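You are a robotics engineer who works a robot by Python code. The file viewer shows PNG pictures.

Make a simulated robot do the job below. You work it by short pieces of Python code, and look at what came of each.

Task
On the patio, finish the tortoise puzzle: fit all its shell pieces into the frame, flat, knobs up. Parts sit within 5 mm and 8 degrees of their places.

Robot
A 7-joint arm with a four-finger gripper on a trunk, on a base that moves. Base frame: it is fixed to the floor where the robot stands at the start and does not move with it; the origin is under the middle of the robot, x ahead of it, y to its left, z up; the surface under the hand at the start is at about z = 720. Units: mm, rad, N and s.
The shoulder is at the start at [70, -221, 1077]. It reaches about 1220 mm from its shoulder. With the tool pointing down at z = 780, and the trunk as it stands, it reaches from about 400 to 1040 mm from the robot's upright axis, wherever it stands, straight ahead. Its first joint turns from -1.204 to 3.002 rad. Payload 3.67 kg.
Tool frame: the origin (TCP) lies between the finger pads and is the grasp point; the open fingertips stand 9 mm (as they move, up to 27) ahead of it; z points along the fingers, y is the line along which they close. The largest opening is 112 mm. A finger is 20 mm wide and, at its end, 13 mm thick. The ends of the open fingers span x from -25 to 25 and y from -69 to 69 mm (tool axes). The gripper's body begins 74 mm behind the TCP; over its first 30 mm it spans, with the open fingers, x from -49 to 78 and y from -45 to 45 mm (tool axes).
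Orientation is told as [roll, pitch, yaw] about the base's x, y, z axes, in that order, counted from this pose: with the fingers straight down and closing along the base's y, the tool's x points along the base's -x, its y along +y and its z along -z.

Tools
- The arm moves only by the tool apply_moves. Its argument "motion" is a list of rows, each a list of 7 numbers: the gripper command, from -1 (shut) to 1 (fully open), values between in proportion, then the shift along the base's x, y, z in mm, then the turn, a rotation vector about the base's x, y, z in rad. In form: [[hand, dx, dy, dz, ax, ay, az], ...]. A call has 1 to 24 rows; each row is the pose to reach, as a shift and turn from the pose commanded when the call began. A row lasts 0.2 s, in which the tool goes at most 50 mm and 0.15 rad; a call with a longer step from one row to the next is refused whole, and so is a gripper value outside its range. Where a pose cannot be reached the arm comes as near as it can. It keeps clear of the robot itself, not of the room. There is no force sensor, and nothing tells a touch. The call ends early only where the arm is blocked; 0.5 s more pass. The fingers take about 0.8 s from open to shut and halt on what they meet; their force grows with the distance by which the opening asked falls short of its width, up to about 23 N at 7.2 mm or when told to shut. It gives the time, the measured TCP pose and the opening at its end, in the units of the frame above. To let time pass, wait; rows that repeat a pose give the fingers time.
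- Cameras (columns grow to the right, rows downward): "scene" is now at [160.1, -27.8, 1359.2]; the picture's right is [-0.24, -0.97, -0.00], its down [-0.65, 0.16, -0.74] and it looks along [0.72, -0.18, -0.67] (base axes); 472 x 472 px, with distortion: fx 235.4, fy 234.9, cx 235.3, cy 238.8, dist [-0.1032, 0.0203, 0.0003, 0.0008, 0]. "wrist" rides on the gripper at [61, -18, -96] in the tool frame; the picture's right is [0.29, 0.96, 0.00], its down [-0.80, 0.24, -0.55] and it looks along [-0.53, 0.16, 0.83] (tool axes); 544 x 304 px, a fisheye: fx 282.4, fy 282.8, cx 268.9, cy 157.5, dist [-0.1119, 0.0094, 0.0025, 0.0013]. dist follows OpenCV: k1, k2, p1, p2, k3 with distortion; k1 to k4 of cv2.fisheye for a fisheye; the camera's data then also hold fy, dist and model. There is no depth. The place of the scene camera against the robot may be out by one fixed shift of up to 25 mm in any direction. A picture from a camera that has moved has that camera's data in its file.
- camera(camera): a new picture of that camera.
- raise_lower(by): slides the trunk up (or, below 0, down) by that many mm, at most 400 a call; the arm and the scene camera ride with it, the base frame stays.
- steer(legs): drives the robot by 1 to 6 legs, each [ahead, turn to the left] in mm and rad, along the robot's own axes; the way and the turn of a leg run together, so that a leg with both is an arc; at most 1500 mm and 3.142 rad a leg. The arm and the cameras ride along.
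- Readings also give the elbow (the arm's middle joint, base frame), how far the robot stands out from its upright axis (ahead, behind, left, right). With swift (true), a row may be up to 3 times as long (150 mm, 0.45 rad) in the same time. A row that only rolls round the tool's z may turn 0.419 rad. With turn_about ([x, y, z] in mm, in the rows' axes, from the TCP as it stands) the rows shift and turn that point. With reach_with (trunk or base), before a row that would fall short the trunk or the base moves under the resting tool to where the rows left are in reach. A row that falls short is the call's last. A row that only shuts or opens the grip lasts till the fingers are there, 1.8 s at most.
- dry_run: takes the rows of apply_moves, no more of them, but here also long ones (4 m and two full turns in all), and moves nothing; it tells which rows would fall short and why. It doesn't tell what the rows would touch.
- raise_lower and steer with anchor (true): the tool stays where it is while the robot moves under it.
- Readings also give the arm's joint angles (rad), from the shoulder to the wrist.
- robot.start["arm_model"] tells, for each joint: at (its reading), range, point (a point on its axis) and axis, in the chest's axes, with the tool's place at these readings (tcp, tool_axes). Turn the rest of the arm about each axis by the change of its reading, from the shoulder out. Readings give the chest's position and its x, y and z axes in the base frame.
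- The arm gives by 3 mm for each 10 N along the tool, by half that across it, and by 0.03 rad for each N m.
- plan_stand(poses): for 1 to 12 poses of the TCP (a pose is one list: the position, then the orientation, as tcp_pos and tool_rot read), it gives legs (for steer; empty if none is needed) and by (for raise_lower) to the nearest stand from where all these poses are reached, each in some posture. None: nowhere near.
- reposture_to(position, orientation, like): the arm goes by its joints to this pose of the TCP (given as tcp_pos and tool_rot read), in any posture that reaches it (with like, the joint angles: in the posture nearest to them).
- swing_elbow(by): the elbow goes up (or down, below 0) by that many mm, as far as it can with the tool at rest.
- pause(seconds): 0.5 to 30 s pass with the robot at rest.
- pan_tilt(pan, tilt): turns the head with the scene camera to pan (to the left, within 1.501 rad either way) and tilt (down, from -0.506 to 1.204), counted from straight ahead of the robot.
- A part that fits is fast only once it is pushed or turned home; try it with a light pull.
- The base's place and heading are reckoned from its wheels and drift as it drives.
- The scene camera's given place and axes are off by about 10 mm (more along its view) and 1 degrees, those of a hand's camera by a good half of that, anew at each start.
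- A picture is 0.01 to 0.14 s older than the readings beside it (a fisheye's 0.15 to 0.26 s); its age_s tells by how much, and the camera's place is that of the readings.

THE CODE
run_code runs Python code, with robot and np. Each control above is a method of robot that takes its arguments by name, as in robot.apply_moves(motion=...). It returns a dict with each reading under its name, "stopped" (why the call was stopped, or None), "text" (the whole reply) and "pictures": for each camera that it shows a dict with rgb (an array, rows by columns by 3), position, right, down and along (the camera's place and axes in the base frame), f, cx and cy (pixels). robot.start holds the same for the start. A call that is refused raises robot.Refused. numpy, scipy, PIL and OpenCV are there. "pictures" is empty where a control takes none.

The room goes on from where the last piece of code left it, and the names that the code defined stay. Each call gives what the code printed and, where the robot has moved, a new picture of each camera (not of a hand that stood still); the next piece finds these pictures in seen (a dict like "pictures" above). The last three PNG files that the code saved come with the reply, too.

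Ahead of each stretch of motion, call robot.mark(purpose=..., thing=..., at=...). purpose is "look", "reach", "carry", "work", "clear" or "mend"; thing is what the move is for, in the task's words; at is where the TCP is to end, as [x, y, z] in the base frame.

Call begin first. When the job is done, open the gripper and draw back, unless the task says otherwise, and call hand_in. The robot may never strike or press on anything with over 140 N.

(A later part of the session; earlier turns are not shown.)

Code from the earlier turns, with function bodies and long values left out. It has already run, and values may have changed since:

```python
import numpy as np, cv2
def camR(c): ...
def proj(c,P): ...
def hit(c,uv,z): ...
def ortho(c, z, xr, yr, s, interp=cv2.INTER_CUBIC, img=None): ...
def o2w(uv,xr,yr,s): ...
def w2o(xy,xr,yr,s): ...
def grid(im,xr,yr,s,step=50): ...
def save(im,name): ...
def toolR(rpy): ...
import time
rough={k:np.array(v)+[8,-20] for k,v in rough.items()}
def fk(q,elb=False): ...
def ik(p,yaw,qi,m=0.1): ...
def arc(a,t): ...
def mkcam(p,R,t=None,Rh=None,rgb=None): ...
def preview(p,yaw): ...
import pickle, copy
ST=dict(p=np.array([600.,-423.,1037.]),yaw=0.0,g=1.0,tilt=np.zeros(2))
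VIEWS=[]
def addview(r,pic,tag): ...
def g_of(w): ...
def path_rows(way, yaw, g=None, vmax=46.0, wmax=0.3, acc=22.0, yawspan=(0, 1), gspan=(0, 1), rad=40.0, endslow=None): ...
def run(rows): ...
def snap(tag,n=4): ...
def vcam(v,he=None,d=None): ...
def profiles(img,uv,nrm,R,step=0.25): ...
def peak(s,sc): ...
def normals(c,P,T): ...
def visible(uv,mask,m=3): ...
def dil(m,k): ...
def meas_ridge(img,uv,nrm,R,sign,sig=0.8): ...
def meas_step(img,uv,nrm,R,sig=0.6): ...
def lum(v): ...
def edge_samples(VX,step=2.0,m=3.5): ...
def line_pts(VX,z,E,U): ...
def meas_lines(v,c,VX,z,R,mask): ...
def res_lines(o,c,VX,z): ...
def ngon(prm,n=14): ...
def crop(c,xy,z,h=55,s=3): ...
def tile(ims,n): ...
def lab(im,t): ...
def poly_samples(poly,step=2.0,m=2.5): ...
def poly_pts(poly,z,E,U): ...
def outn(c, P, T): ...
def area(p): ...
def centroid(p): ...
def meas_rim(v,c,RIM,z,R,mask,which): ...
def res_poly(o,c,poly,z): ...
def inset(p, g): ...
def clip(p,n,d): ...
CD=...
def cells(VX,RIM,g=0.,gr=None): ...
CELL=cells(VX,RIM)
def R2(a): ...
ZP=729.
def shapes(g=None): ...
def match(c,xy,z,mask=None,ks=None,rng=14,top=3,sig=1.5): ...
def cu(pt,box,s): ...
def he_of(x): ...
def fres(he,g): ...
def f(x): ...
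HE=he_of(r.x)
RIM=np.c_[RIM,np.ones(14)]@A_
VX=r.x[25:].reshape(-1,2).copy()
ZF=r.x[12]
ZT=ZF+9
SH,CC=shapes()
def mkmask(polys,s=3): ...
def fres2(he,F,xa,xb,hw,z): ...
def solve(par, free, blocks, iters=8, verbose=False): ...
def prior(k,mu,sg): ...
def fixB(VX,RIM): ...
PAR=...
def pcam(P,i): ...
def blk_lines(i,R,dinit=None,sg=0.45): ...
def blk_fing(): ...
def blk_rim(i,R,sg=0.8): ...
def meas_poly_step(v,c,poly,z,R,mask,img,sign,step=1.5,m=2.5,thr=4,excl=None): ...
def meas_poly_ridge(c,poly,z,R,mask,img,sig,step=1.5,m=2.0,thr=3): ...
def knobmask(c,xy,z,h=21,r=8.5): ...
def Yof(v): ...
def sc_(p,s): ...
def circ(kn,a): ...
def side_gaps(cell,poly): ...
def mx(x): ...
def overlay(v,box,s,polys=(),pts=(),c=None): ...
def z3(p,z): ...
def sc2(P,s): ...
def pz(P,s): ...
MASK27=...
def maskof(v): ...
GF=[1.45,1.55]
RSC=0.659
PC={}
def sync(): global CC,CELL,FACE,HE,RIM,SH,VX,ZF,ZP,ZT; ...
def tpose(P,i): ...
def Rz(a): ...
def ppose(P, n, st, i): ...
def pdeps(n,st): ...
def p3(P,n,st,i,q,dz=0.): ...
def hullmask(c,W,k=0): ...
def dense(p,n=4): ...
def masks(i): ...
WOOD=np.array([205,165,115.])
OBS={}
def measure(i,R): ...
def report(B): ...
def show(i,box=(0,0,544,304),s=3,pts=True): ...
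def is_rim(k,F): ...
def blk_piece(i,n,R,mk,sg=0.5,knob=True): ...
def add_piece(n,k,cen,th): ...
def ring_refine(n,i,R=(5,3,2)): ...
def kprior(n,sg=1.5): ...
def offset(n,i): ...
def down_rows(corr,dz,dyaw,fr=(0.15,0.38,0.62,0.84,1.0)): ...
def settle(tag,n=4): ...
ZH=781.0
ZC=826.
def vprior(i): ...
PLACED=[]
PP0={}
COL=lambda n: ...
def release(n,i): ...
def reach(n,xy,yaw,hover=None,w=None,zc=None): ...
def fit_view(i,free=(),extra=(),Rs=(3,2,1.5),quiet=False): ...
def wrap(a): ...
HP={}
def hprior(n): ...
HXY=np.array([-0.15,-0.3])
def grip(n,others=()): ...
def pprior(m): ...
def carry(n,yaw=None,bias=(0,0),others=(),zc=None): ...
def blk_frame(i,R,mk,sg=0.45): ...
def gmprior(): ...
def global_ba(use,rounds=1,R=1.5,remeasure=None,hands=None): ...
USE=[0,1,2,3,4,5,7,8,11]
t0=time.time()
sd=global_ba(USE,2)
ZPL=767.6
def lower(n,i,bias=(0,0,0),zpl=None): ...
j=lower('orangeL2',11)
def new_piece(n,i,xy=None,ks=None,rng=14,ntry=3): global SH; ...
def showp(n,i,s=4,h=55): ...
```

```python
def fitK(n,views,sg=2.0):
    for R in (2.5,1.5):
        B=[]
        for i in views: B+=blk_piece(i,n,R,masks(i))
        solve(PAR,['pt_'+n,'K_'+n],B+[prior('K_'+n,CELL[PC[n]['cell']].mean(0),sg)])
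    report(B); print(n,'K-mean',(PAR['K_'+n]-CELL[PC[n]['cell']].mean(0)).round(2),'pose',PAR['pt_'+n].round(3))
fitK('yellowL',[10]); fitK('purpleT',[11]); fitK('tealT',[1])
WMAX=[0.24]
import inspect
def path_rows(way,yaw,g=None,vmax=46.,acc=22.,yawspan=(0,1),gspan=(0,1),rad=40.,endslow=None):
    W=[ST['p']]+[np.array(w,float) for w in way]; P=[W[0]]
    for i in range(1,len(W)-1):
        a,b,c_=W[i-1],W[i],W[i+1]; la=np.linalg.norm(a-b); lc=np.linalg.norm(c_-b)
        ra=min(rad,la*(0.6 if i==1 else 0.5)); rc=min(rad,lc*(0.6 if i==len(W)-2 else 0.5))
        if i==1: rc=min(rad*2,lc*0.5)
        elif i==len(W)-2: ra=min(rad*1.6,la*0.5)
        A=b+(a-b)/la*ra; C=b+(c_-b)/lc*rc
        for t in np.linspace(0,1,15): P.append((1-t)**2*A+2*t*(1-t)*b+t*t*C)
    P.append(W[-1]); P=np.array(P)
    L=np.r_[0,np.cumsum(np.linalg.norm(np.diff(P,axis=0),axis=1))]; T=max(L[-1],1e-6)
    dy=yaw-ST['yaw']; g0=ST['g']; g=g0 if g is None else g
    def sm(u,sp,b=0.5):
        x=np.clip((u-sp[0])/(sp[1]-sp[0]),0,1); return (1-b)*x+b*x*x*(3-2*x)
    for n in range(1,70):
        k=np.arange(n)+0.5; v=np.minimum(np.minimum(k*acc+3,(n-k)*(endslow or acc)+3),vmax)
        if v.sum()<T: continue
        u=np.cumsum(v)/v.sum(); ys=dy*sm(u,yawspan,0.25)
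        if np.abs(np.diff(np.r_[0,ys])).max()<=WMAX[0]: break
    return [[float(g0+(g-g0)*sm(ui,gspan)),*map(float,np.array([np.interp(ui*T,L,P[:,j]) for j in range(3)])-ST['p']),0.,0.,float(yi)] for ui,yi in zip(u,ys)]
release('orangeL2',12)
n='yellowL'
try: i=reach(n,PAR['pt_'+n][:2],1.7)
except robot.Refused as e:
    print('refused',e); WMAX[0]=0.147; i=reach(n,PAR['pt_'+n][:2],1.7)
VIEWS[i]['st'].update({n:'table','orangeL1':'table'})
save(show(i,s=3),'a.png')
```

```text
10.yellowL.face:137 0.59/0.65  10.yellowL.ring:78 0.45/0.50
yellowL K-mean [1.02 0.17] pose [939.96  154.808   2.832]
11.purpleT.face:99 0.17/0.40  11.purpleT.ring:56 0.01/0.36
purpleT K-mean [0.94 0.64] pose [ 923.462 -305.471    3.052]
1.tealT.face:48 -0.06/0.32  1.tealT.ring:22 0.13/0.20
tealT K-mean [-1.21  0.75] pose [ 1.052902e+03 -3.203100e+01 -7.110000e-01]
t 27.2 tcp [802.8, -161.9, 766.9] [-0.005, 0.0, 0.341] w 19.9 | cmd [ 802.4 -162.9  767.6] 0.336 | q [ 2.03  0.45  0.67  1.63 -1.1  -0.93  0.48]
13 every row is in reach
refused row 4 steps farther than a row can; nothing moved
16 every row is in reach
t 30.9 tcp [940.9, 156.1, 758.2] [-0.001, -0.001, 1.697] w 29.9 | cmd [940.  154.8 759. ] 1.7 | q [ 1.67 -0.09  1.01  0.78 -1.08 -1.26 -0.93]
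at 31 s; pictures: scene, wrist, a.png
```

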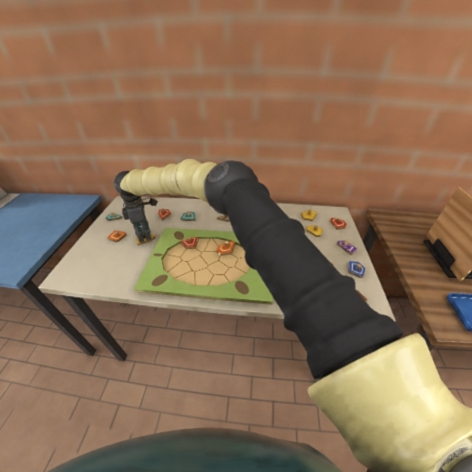

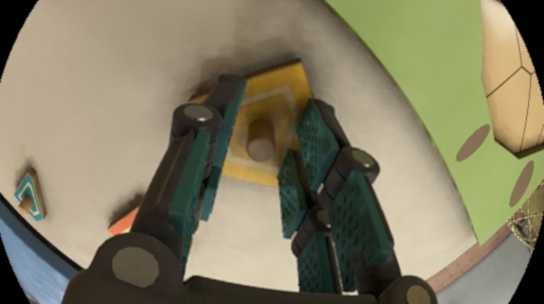

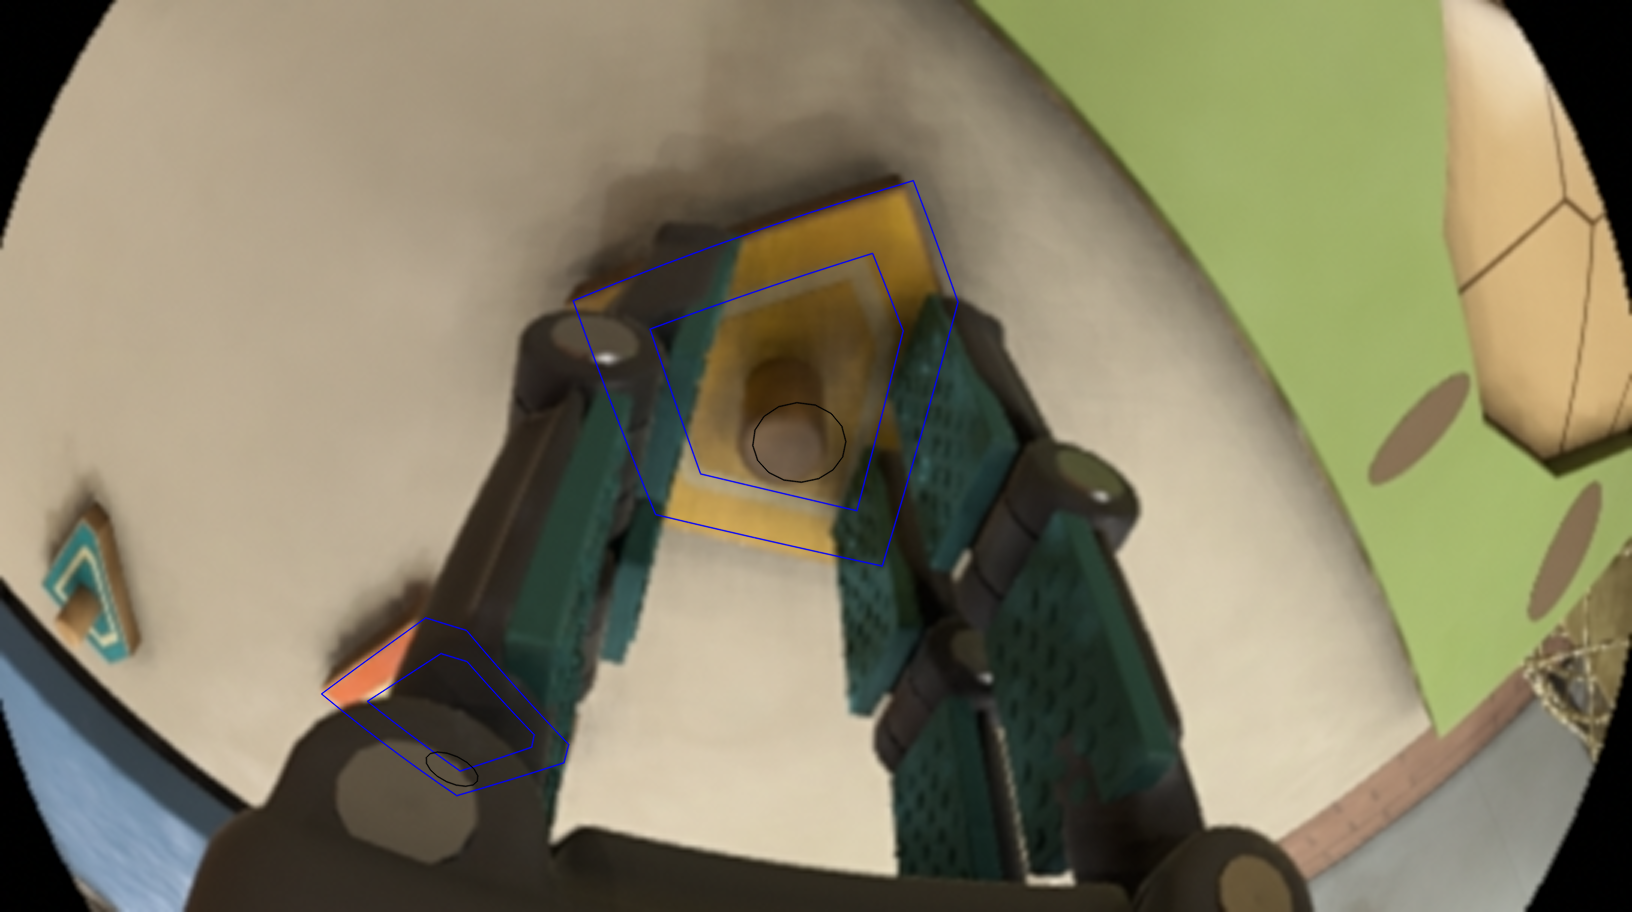

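```python
def path_rows(way,yaw,g=None,vmax=47.,acc=22.,yawspan=(0,1),gspan=(0,1),rad=40.,endslow=None):
    W=[ST['p']]+[np.array(w,float) for w in way]; P=[W[0]]
    for i in range(1,len(W)-1):
        a,b,c_=W[i-1],W[i],W[i+1]; la=np.linalg.norm(a-b); lc=np.linalg.norm(c_-b)
        ra=min(rad,la*(0.6 if i==1 else 0.5)); rc=min(rad,lc*(0.6 if i==len(W)-2 else 0.5))
        if i==1: rc=min(rad*2,lc*0.5)
        elif i==len(W)-2: ra=min(rad*1.6,la*0.5)
        A=b+(a-b)/la*ra; C=b+(c_-b)/lc*rc
        for t in np.linspace(0,1,15): P.append((1-t)**2*A+2*t*(1-t)*b+t*t*C)
    P.append(W[-1]); P=np.array(P)
    L=np.r_[0,np.cumsum(np.linalg.norm(np.diff(P,axis=0),axis=1))]; T=max(L[-1],1e-6)
    dy=yaw-ST['yaw']; g0=ST['g']; g=g0 if g is None else g
    def sm(u,sp,b=0.5):
        x=np.clip((u-sp[0])/(sp[1]-sp[0]),0,1); return (1-b)*x+b*x*x*(3-2*x)
    for n in range(2,70):
        k=np.arange(n)+0.5; ramp=np.minimum(k*acc+3,(n-k)*(endslow or acc)+3)
        if np.minimum(ramp,vmax).sum()<T: continue
        lo,hi=0.,vmax
        for _ in range(30):
            m=(lo+hi)/2
            if np.minimum(ramp,m).sum()<T: lo=m
            else: hi=m
        v=np.minimum(ramp,hi); u=np.cumsum(v)/v.sum(); um=u-v/v.sum()/2
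        w=((um>=yawspan[0])&(um<=yawspan[1]))*1.0; idx=np.nonzero(w)[0]
        if len(idx)==0: continue
        if len(idx)>2: w[idx[0]]=w[idx[-1]]=0.55
        if abs(dy)/w.sum()<=0.148: break
    ys=dy*np.cumsum(w)/w.sum()
    return [[float(g0+(g-g0)*sm(ui,gspan)),*map(float,np.array([np.interp(ui*T,L,P[:,j]) for j in range(3)])-ST['p']),0.,0.,float(yi)] for ui,yi in zip(u,ys)]
def carry(n,yaw=None,bias=(0,0),others=(),zc=None):
    ph=PAR['ph_'+n]; y=-ph[3]; ref=ST['yaw']+wrap(y-ST['yaw']) if yaw is None else yaw; y=ref+wrap(y-ref)
    xy=PAR['K_'+n]+bias-(toolR([0,0,y])@np.r_[ph[:2],0])[:2]; p=ST['p']; zc=zc or ZC
    way=[[p[0],p[1],zc],[xy[0],xy[1],zc],[xy[0],xy[1],ZH]]; L=sum(np.linalg.norm(np.array(b)-a) for a,b in zip([p]+way[:-1],way))-25
    rows=path_rows(way,y+0.004*np.sign(y-ST['yaw']),rad=28,acc=15,endslow=9,yawspan=(12/L,1-14/L))
    d=robot.dry_run(motion=rows[:24])['text']; print(len(rows),d[:150]); assert 'every row' in d
    robot.mark(purpose='carry',thing=COL(n),at=[float(xy[0]),float(xy[1]),ZPL])
    run(rows); i=settle(n+' over'); VIEWS[i]['st']={n:'hand',**{m:'table' for m in others},**{m:'placed' for m in PLACED}}
    fit_view(i,['ph_'+n]+['pp_'+m for m in PLACED],[hprior(n)]+[pprior(m) for m in PLACED],Rs=(3.5,2,1.5)); print('in hand',PAR['ph_'+n].round(3)); print('offset',offset(n,i)); return i
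ZH=781.5
n='yellowL'; ig=grip(n); i=carry(n)
save(show(i),'a.png'); save(show(i,(140,0,400,180),6,True),'b.png')
```

```text
t 31.4 tcp [938.8, 155.6, 758.5] [-0.001, -0.001, 1.697] w 8.7 | cmd [940.  154.8 759. ] 1.7 | q [ 1.67 -0.09  1.01  0.78 -1.08 -1.26 -0.93]
14.yellowL.face:68 -0.09/0.47
in hand [ 1.9020e+00 -4.7600e-01  3.1415e+01  1.1220e+00 -0.0000e+00 -1.0000e-03] [0.108 0.095 0.366 0.003 0.003 0.003]
23 every row is in reach
t 36.5 tcp [836.2, 29.7, 782.0] [0.003, 0.001, -1.126] w 8.7 | cmd [834.8  28.8 781.5] -1.126 | q [ 2.06  0.04  0.58  1.42 -0.72 -0.86  1.9 ]
rest [836.5, 29.6, 781.5] [0.003, 0.001, -1.126] 8.7 view 15
15.lines:440 -0.00/0.15  15.rim.top:61 0.04/0.09  15.rim.bot:68 0.04/0.07  15.yellowL.face:33 -0.14/0.55  15.yellowL.ring:2 -1.11/0.89  15.orangeL2.face:55 0.22/0.28  15.orangeL2.ring:30 0.15/0.40
d [-1.4785e+00  5.9000e-03  5.0800e-02  1.0000e-03 -3.0000e-04 -0.0000e+00] [0.0673 0.0844 0.1715 0.0007 0.0008 0.0003]
in hand [ 0.365 -0.767 30.46   1.118 -0.    -0.   ]
offset (array([ 0.73839854, -0.56893793, -0.0082025 ]), np.float64(751.088620146631), array([-0.00272491, -0.00301598]))
at 37 s; pictures: scene, wrist, a.png, b.png
```

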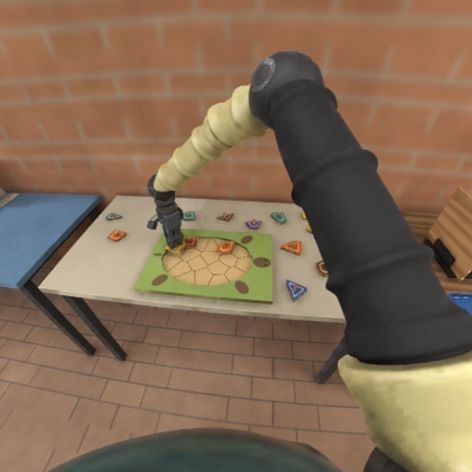

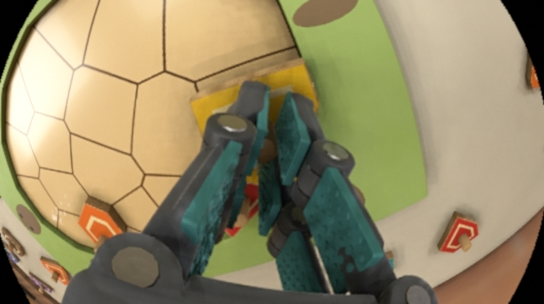

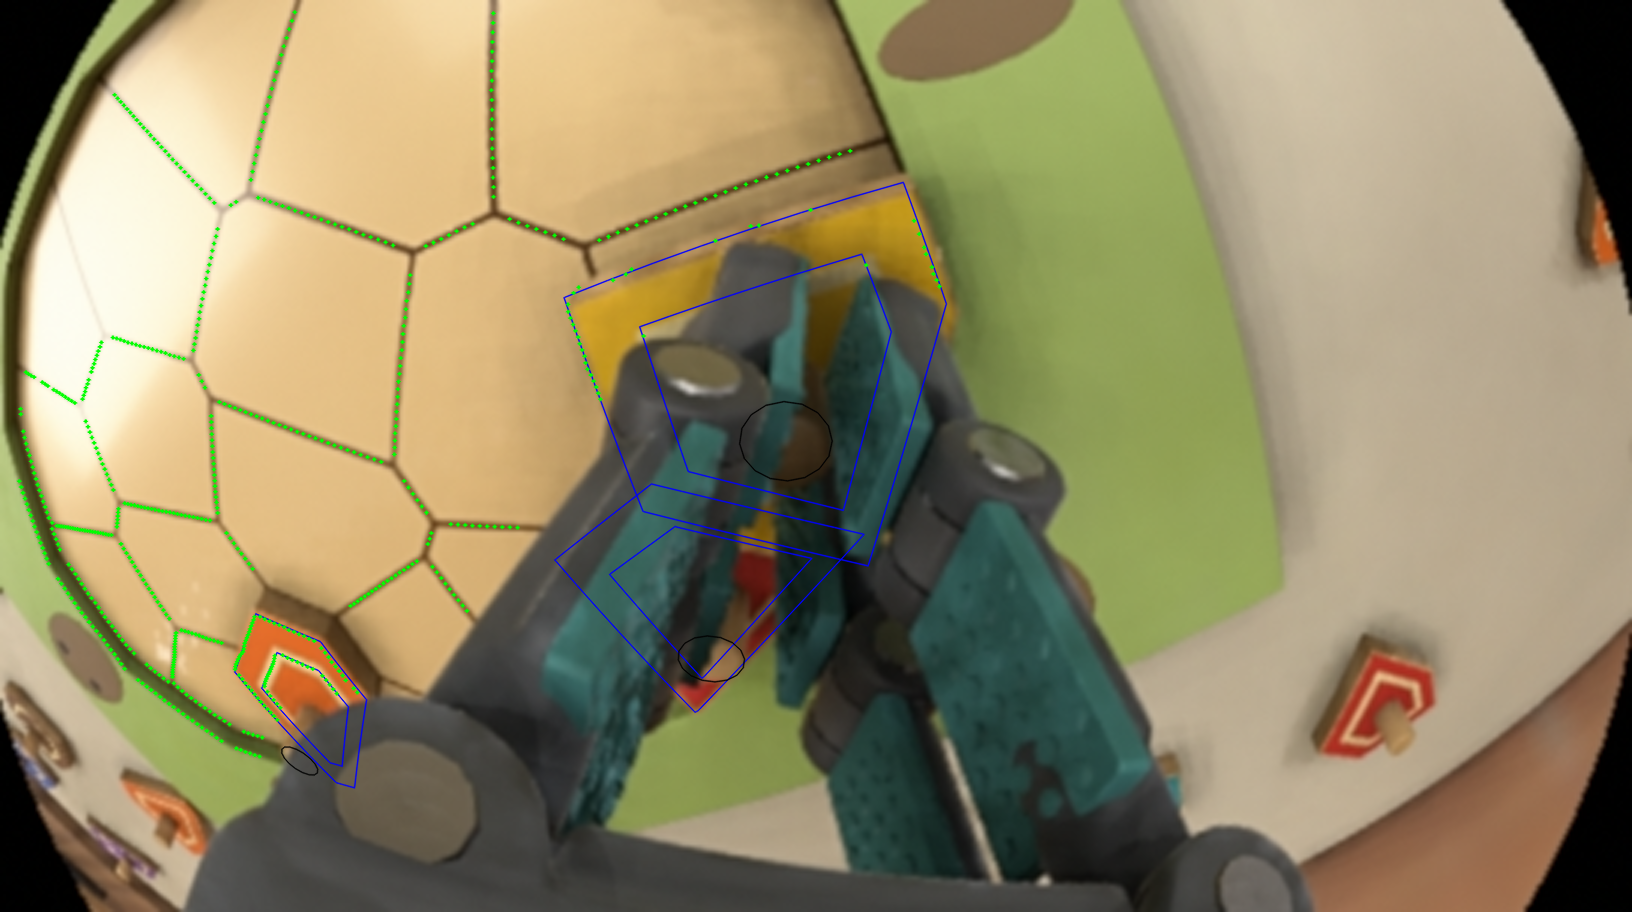

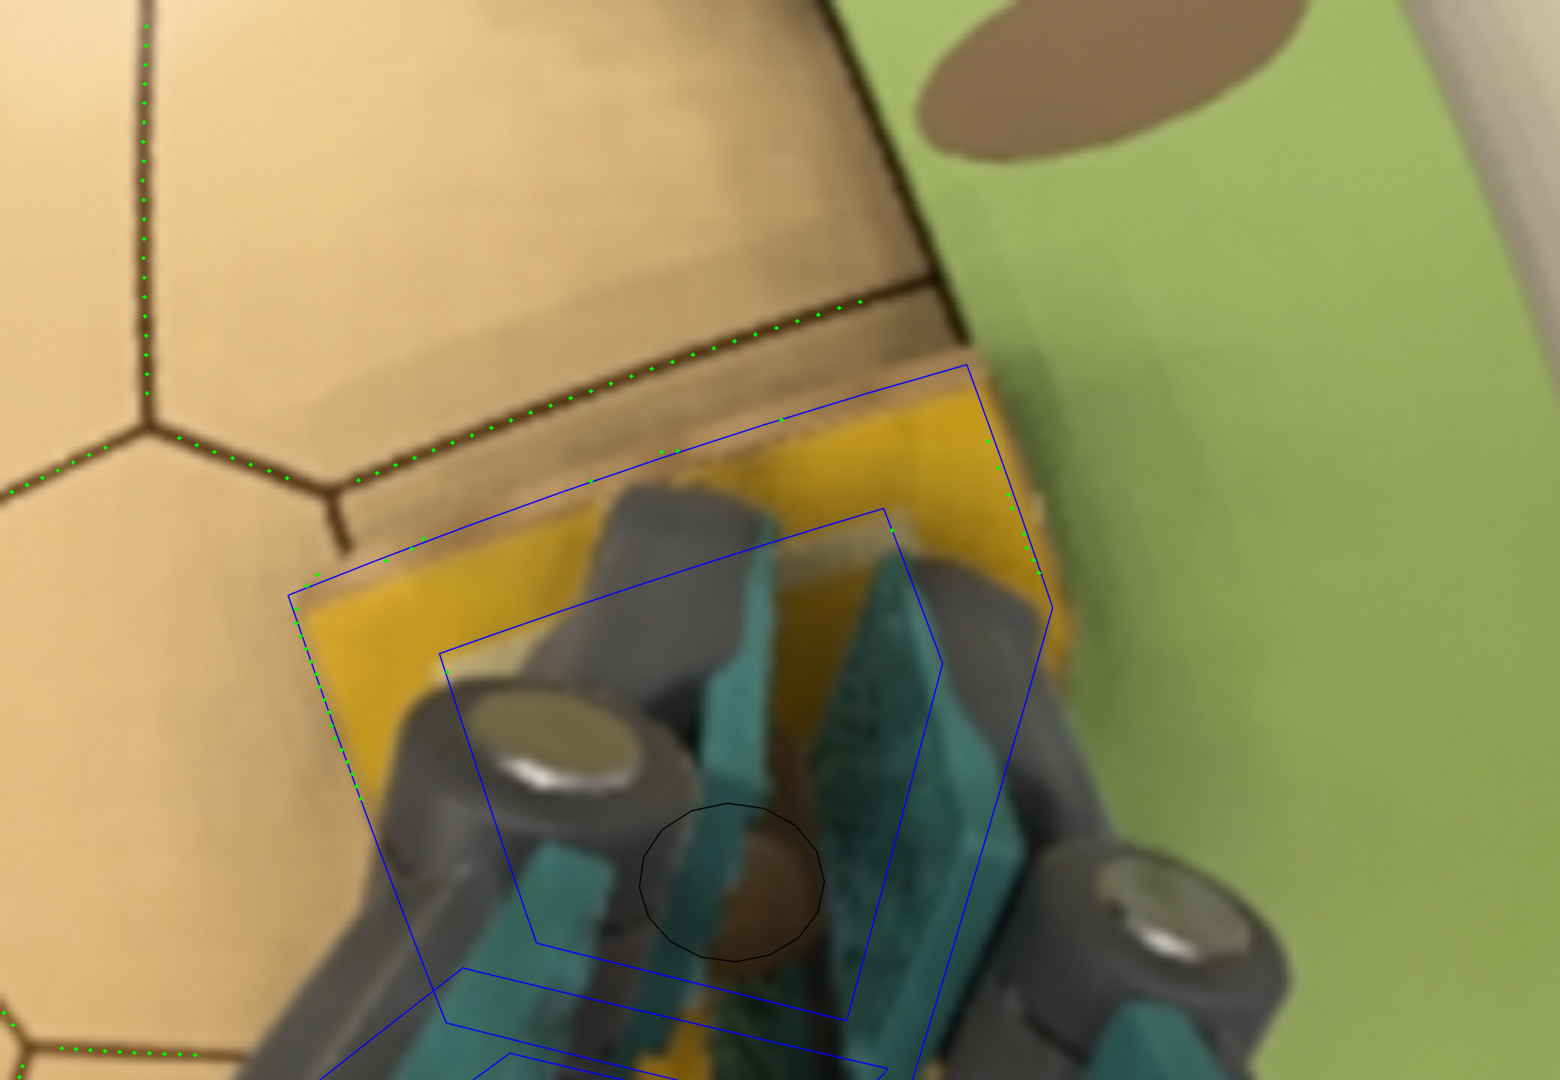

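```python
def blk_piece(i,n,R,mk,sg=0.5,knob=True):
    v=VIEWS[i]; st=v['st'][n]; c=pcam(PAR,i); F=FACE[PC[n]['cell']].copy(); K=PAR['K_'+n]; f=v['rgb'].astype(np.float32); out=[]
    Rp,tp=ppose(PAR,n,st,i); qc=(tp-c['position'])@camR(c)
    if qc[2]<0.45*np.linalg.norm(qc): return []
    hm=(dil(mk['hand'],3) if st!='hand' else False)
    m=dil(mk['g']|mk['kn'],3)|hm; dp=['he','gm','d%d'%i]+pdeps(n,st); res=282/np.linalg.norm(qc); rimside=is_rim(0,F)
    def model(P,o):
        gm=P['gm']; g,s=(gm[0],gm[1]) if o['kind']=='face' else (gm[2],gm[3])
        return (o['q']-o['no']*(g+gm[4]*o['rim'])[:,None]-P['K_'+n])*s
    def smp(kind,step,mg):
        E,U=poly_samples((F-K)*(1 if kind=='face' else RSC),step,mg); q,T=poly_pts(F,0,E,U); no=np.c_[T[:,1],-T[:,0]]
        o=dict(q=q[:,:2]+no*np.where(rimside[E],GF[1],GF[0])[:,None],no=no,rim=rimside[E]*1.0,E=E,kind=kind)
        uv,nn=outn(c,p3(PAR,n,st,i,model(PAR,o)),T@Rp.T); return o,uv,nn
    uv=proj(c,p3(PAR,n,st,i,dense(F-K,12)*0.86)); ok=visible(uv,m)
    if ok.sum()<3: return []
    iu=np.round(uv[ok]).astype(int); col=np.median(f[iu[:,1],iu[:,0]],0); ch=col/np.linalg.norm(col)
    def chan(t):
        if n.startswith('yellow'): d=t-(t@ch)*ch
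        elif n.startswith('orange'): d=t-0.85*(t@ch)*ch
        elif n.startswith('brown'): d=np.array([.55,.7,.45])
        else: d=t-0.6*(t@ch)*ch
        return f@(d/np.linalg.norm(d)).astype(np.float32)
    for kind in ('face','ring'):
        o,uv,nn=smp(kind,max(1.2,1.8/res),2.0 if kind=='face' else 2.2); ok=visible(uv,m if kind=='face' else dil(m,2 if st=='hand' else 1),4)
        if ok.sum()<2: continue
        if kind=='face': mm,a=meas_step(chan(WOOD),uv[ok],nn[ok],R); g=a>4; sgm=sg*(1.4 if res>1.05 else 3)
        else: mm,a=meas_ridge(chan(np.array([245,220,165.])),uv[ok],nn[ok],R,1,max(0.9,1.25*res)); g=a>3/max(0.9,1.25*res)**2; sgm=sg*(2 if st=='hand' else 1)
        if g.sum()<4: continue
        o={k:(x[ok][g] if k!='kind' else x) for k,x in o.items()}; o.update(m=mm[g],n=nn[ok][g])
        fn=lambda P,o=o,sgm=sgm:((proj(pcam(P,i),p3(P,n,st,i,model(P,o)))-o['m'])*o['n']).sum(1)/sgm
        fn.o=o; fn.tag=(i,n,kind); fn.sg=sgm; out.append((fn,dp,1.0))
    return out
def edges(B,n):
    for b in B:
        if hasattr(b[0],'tag') and b[0].tag[1]==n:
            r=b[0](PAR)*b[0].sg; E=b[0].o['E']; print(' ',b[0].tag,[(int(e),int((E==e).sum()),round(float(r[E==e].mean()),2)) for e in np.unique(E)])
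GF[:]=[1.5,1.9]; sync()
n='yellowL'; PAR['ph_'+n][:2]=HXY; VIEWS[14]['st'].pop(n,None); VIEWS[13]['st']={'yellowL':'table','orangeL1':'table'}; VIEWS[13]['mask']=dil(MASK27,2)
VIEWS[10]['st']={'yellowL':'table','orangeL1':'table','redT':'table'}
fitK(n,[10])
fit_view(15,['ph_'+n],[hprior(n)],Rs=(4,3,2))
USE=[0,1,2,3,4,5,7,8,10,11,12,13,15]
sd=global_ba(USE,3,R=2)
for k in ['he','zf','zt','zp','zq','gm','ph_redL','ph_orangeL2','ph_yellowL','pp_orangeL2','d15']: print(k,PAR[k].round(4),sd[k].round(4))
for m in PC: print(m,(PAR['K_'+m]-CELL[PC[m]['cell']].mean(0)).round(2),end=' ')
print()
for i in (10,13,15): edges(OBS[i],n)
for i in (4,5,11,12): edges(OBS[i],'orangeL2')
for i in (2,7,8): edges(OBS[i],'redL')
print(offset(n,15),offset('redL',8),offset('orangeL2',12))
save(show(15,(140,0,400,180),6,True),'b.png'); save(show(10,(20,100,130,210),9,True),'a.png')
```

```text
10.yellowL.face:136 0.57/0.56  10.yellowL.ring:78 0.44/0.48
yellowL K-mean [0.83 0.24] pose [940.061 154.736   2.831]
15.lines:440 -0.00/0.15  15.rim.top:61 0.04/0.09  15.rim.bot:68 0.04/0.07  15.yellowL.face:67 -0.20/1.02  15.orangeL2.face:56 0.24/0.30  15.orangeL2.ring:30 0.17/0.40
d [-1.4781e+00  4.6000e-03  4.7800e-02  1.0000e-03 -3.0000e-04 -0.0000e+00] [0.0664 0.0824 0.1687 0.0007 0.0008 0.0003]
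he [ 3.8734e+00  1.4380e-01 -1.2191e+00 -6.1000e-03  3.6000e-03 -1.1800e-02] [0.14   0.1302 0.1844 0.0006 0.0007 0.0009]
zf [727.2898] [0.2661]
zt [736.101] [0.2715]
zp [728.0916] [0.2965]
zq [737.0995] [0.4095]
gm [ 1.5533  1.0003  0.6964  0.6299  0.6109  1.0274 18.5     7.    ] [0.1092 0.0045 0.2218 0.0051 0.0927 0.0952 1.     0.2   ]
ph_redL [-1.69900e-01 -3.59500e-01  2.95663e+01 -2.96700e-01  0.00000e+00
  2.00000e-04] [0.2608 0.2415 0.338  0.0025 0.0029 0.003 ]
ph_orangeL2 [ 5.36700e-01  2.42900e-01  3.05532e+01 -3.32900e-01  7.00000e-04
  3.00000e-04] [0.1827 0.2185 0.3035 0.0024 0.0027 0.003 ]
ph_yellowL [-3.32400e-01 -2.44300e-01  2.89063e+01  1.12070e+00  9.00000e-04
  1.00000e-04] [0.2481 0.2281 0.3409 0.0039 0.003  0.003 ]
pp_orangeL2 [-0.0829 -0.3338  0.0143] [0.2626 0.5312 0.0113]
d15 [-1.2918e+00  6.5400e-02 -2.8790e-01  1.2000e-03 -3.0000e-04  1.0000e-04] [0.1965 0.2359 0.2657 0.0009 0.0011 0.0007]
redL [-0.21 -0.4 ] orangeL2 [ 3.41 -4.72] orangeL1 [-1.07  0.37] brownT [2.24 4.92] yellowL [-0.08 -0.26] purpleT [0.91 0.32] tealT [-0.55  0.38] redT [0.32 0.43] 
  (10, 'yellowL', 'face') [(0, 13, 0.3), (1, 24, 0.11), (2, 31, -0.01), (3, 31, 0.14), (4, 39, 0.14)]
  (10, 'yellowL', 'ring') [(0, 8, -0.03), (1, 7, 0.11), (2, 19, -0.01), (3, 19, 0.01), (4, 25, -0.1)]
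  (13, 'yellowL', 'face') [(0, 12, -0.89), (1, 3, 0.09), (3, 19, -0.23)]
  (13, 'yellowL', 'ring') [(0, 8, 0.64), (1, 12, -0.0), (3, 9, 0.1)]
  (15, 'yellowL', 'face') [(0, 14, -0.28), (1, 37, -0.31), (2, 13, -0.21)]
  (4, 'orangeL2', 'face') [(0, 4, -0.3), (1, 31, -0.26), (2, 17, -0.19), (3, 5, 0.1), (4, 12, -0.25), (5, 45, -0.03)]
  (4, 'orangeL2', 'ring') [(0, 1, -0.81), (1, 10, -0.44), (2, 10, 0.09), (3, 10, 0.03), (4, 19, -0.22), (5, 29, 0.02)]
  (5, 'orangeL2', 'face') [(0, 4, -0.04), (1, 31, -0.24), (2, 17, -0.24), (3, 6, 0.01), (4, 13, -0.43), (5, 45, -0.1)]
  (5, 'orangeL2', 'ring') [(0, 1, -0.81), (1, 10, -0.36), (2, 10, 0.08), (3, 10, 0.03), (4, 19, -0.05), (5, 29, 0.01)]
  (11, 'orangeL2', 'face') [(0, 4, -0.62), (1, 3, -1.53), (3, 10, 0.01), (4, 30, -0.16), (5, 28, -0.32)]
  (12, 'orangeL2', 'face') [(0, 4, 0.8), (1, 3, 0.02), (3, 10, 0.08), (4, 30, 0.05), (5, 29, 0.11)]
  (2, 'redL', 'face') [(1, 37, 0.17), (3, 28, 0.21), (4, 19, 0.04), (5, 36, 0.2)]
  (2, 'redL', 'ring') [(1, 13, 0.01), (3, 18, 0.05), (4, 12, -0.04), (5, 23, 0.0)]
  (7, 'redL', 'face') [(1, 5, -0.25), (3, 4, -0.19), (4, 24, -0.08), (5, 39, -0.34)]
  (8, 'redL', 'face') [(1, 5, 0.06), (3, 4, -0.12), (4, 24, 0.09), (5, 39, 0.11)]
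(array([ 2.53657828, -0.54551194, -0.00517438]), np.float64(752.3044770535041), array([-0.00173585, -0.00311527])) (array([0.43286458, 0.03780376, 0.00218457]), np.float64(738.2833798327281), array([0.00097052, 0.00168227])) (array([-0.48536606,  0.33349404,  0.00616039]), np.float64(737.9346098409918), array([-0.00170577,  0.00420028]))
at 37 s; pictures: b.png, a.png
```

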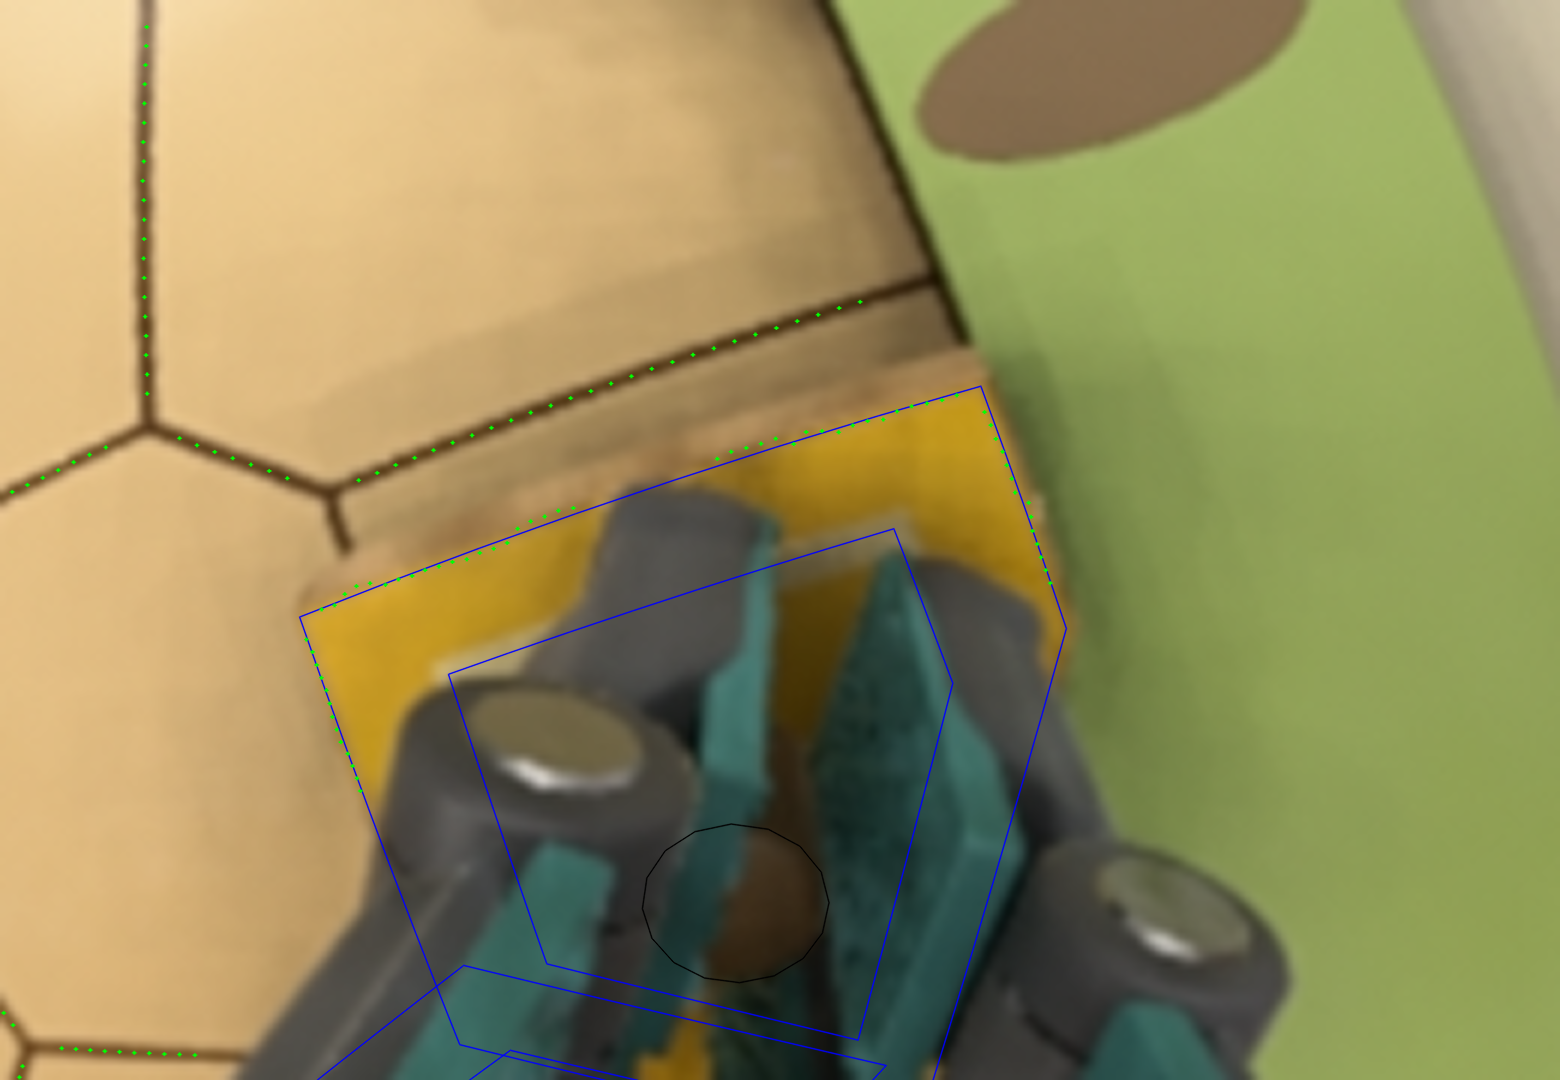

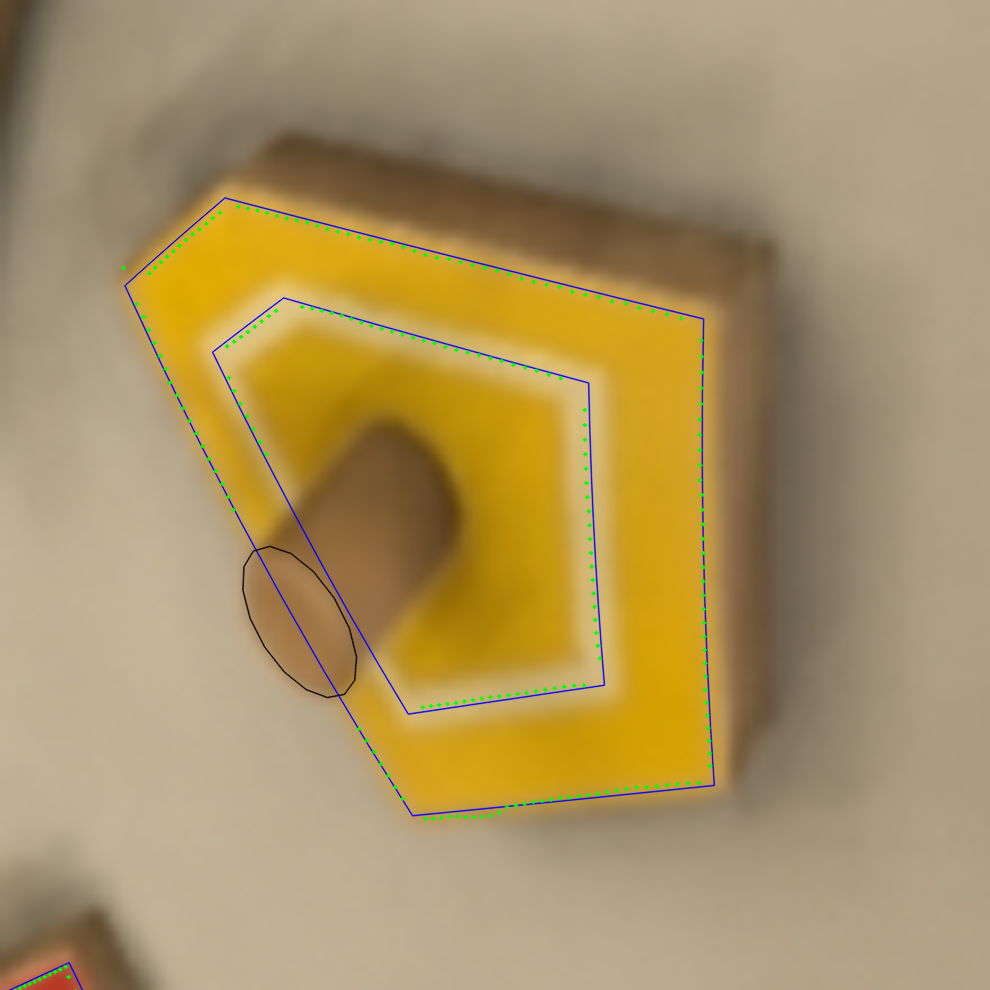

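```python
GF[:]=[1.55,2.15]
def sync():
    global HE,VX,RIM,ZF,ZT,ZP,SH,CC,FACE,CELL,BODY
    HE=he_of(PAR['he']); PAR['VX']=fixB(PAR['VX'],PAR['RIM']); VX=PAR['VX']; RIM=PAR['RIM']; ZF=PAR['zf'][0]; ZT=PAR['zt'][0]; ZP=PAR['zp'][0]
    for i,v in enumerate(VIEWS):
        PAR.setdefault('d%d'%i,np.zeros(6)); v['d']=PAR['d%d'%i].copy()
    FACE=cells(VX,RIM,*GF); CELL=cells(VX,RIM,0.,0.6); BODY=cells(VX,RIM,0.6,1.2); SH,CC=shapes(1.5)
sync()
for m in PC: print(m,(PAR['K_'+m]-CELL[PC[m]['cell']].mean(0)).round(2),(PAR['K_'+m]-BODY[PC[m]['cell']].mean(0)).round(2))
def kmean(n):
    # corner average; a corner of the rim that nearly meets a line's end may count twice or not
    k=PC[n]['cell']; c=[cells(VX,RIM,g,g+0.6+e)[k].mean(0) for g in (0,0.6,-0.8) for e in (0,-0.4,0.4)]
    return min(c,key=lambda q:np.linalg.norm(q-PAR['K_'+n])) if 'K_'+n in PAR else c[0]
def gmprior(): return prior('gm',[1.55,1.0,0.65,0.63,0.6,1.0,18.5,7],np.array([0.3,0.001,0.3,0.01,0.2,0.2,1.0,0.2]))
def hprior(n): return prior('ph_'+n,np.r_[HXY,HP[n],PAR['ph_'+n][3],0,0],np.array([0.25,0.25,0.25,0.2,0.003,0.003]))
HXY=np.array([-0.15,-0.3])
for m in HP: HP[m]=30.2
def global_ba(use,rounds=1,R=1.5,remeasure=None):
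    for _ in range(rounds):
        B=blk_fing()+[prior('VX',PAR['VX'],3),prior('RIM',PAR['RIM'],2),gmprior(),prior('zq',PAR['zf']+10,0.7)]; keys=set()
        for i in use:
            b=measure(i,R) if (remeasure is None or i in remeasure or i not in OBS) else OBS[i]
            B+=b+[vprior(i)]; keys.add('d%d'%i)
            for x in b: keys|=set(x[1])
        for k in sorted(keys):
            if k.startswith('K_'): B.append(prior(k,kmean(k[2:]),0.7)[:2]+(2,))
            if k.startswith('ph_'): B.append(hprior(k[3:]))
            if k.startswith('pp_'): B.append(prior(k,PP0[k[3:]],np.array([0.4,0.4,0.01])))
            if k.startswith('pt_'): B.append(prior(k,PAR[k],np.array([3,3,0.1])))
        sd=solve(PAR,sorted(keys|{'he','fg','f70','gm'}),B,iters=3); sync()
    return sd
sd=global_ba(USE,2,R=1.5)
for k in ['he','zf','zt','zp','zq','gm','ph_redL','ph_orangeL2','ph_yellowL','pp_orangeL2','d15']: print(k,PAR[k].round(4),sd[k].round(4))
for m in PC: print(m,(PAR['K_'+m]-kmean(m)).round(2),end=' ')
print(); print(offset(n,15),offset('redL',8),offset('orangeL2',12))
for m,j in (('redL',8),('orangeL2',12)): PP0[m]=offset(m,j)[0]
PAR['pp_redL']=PP0['redL'].copy()
def lower(n,i,bias=(0,0,0),zpl=None):
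    e,zz,_=offset(n,i); e=e-np.array(bias); dz=(zpl or ZPL)-ST['p'][2]; clear=zz-10.3-max(PAR['zq'][0],PAR['zt'][0])
    ty=VIEWS[i]['rpy'][2]+PAR['d%d'%i][5]; dy=0.
    if abs(e[2])>0.003: dy=wrap(ty-e[2]-0.0035*np.sign(e[2])-ST['yaw'])
    first=-max(0,clear-1.8); zs=[first,first-2.0]+list(np.linspace(first-2.0,dz,4)[1:])
    rows=[[ST['g'],float(-e[0]),float(-e[1]),float(z),0.,0.,float(dy)] for z in zs]; print('corr',np.round(rows[0][1:],3))
    robot.mark(purpose='carry',thing=COL(n),at=[float(ST['p'][0]-e[0]),float(ST['p'][1]-e[1]),ZPL])
    run(rows); j=settle(n+' down'); VIEWS[j]['st']=dict(VIEWS[i]['st']); old=PAR['ph_'+n].copy()
    fit_view(j,['pp_'+m for m in PLACED],[pprior(m) for m in PLACED],Rs=(3,2,1.5))
    e2=offset(n,j); print('offset',e2[0].round(3),'top z',round(e2[1],2),e2[2].round(4))
    P2=copy.deepcopy(PAR); solve(P2,['ph_'+n],[b for b in OBS[j] if b[0].tag[1]==n]+[prior('ph_'+n,old,np.array([1,1,0.3,0.1,0.003,0.003]))]); print('slip',(P2['ph_'+n]-old).round(3))
    return j
j=lower('yellowL',15)
save(show(j,(140,0,400,180),6,False),'a.png')
```

```text
redL [ 0.17 -0.35] [ 0.28 -0.33]
orangeL2 [-0.71  0.21] [ 3.55 -4.86]
orangeL1 [-1.07  0.37] [-1.15  0.37]
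brownT [-0.82 -5.35] [-0.72 -5.47]
yellowL [ 0.17 -0.01] [0.21 0.02]
purpleT [0.56 0.36] [0.5  0.37]
tealT [-0.82  0.24] [-0.83  0.24]
redT [0.5  0.13] [0.52 0.1 ]
he [ 3.8452e+00  1.1320e-01 -1.1348e+00 -6.2000e-03  3.5000e-03 -1.1800e-02] [0.1355 0.1279 0.1741 0.0006 0.0007 0.0008]
zf [727.2359] [0.257]
zt [736.0555] [0.2624]
zp [728.0107] [0.277]
zq [737.4901] [0.3579]
gm [ 1.5377  0.9998  0.8483  0.6351  0.6214  1.013  18.5     7.    ] [0.0464 0.001  0.1551 0.0035 0.0793 0.0972 1.     0.2   ]
ph_redL [-2.56200e-01 -3.24800e-01  2.99314e+01 -2.96400e-01  4.00000e-04
  1.00000e-04] [0.1951 0.1903 0.2104 0.0025 0.0029 0.003 ]
ph_orangeL2 [ 5.04900e-01  7.96000e-02  3.04332e+01 -3.32800e-01  9.00000e-04
  4.00000e-04] [0.1502 0.1661 0.1928 0.0025 0.0027 0.003 ]
ph_yellowL [-3.30800e-01 -1.81100e-01  2.97367e+01  1.12040e+00  1.90000e-03
  3.00000e-04] [0.1874 0.184  0.2145 0.004  0.0029 0.003 ]
pp_orangeL2 [-0.0335  0.1595  0.0101] [0.2302 0.3771 0.0086]
d15 [-1.3064e+00  3.2300e-02 -2.5330e-01  1.2000e-03 -2.0000e-04  1.0000e-04] [0.1925 0.2336 0.2651 0.0009 0.0011 0.0007]
redL [-0.   -0.34] orangeL2 [-0.49 -0.01] orangeL1 [-0.99  0.33] brownT [-0.04 -0.07] yellowL [-0.13  0.21] purpleT [0.29 0.25] tealT [-0.25  0.14] redT [0.19 0.14] 
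(array([ 2.69315448, -0.83654657, -0.00555498]), np.float64(751.5089140476367), array([-0.00070552, -0.00282516])) (array([0.50496213, 0.08478649, 0.00281061]), np.float64(737.9510170291496), array([0.00088967, 0.0021408 ])) (array([-0.49865313,  0.22113792,  0.00619032]), np.float64(738.0905661143734), array([-0.00162373,  0.00439131]))
corr [-2.693  0.837 -1.919  0.     0.     0.009]
t 38.2 tcp [832.0, 29.6, 768.2] [0.002, 0.003, -1.117] w 8.7 | cmd [832.1  29.6 767.6] -1.117 | q [ 2.05  0.04  0.57  1.42 -0.72 -0.84  1.9 ]
rest [831.9, 29.6, 768.2] [0.003, 0.003, -1.117] 8.7 view 16
16.lines:409 0.01/0.15  16.rim.top:49 0.08/0.07  16.rim.bot:58 0.04/0.07  16.yellowL.face:63 0.03/0.77  16.orangeL2.face:49 0.11/0.22  16.orangeL2.ring:25 0.19/0.38
d [ 7.626e-01  8.361e-01 -7.528e-01 -3.000e-04 -1.000e-03 -1.000e-04] [0.0728 0.0903 0.1601 0.0007 0.0008 0.0005]
offset [ 0.161 -0.024  0.003] top z 737.71 [-0.0006 -0.0031]
slip [ 0.01   0.216 -0.187  0.001  0.001 -0.   ]
at 39 s; pictures: scene, wrist, a.png
```

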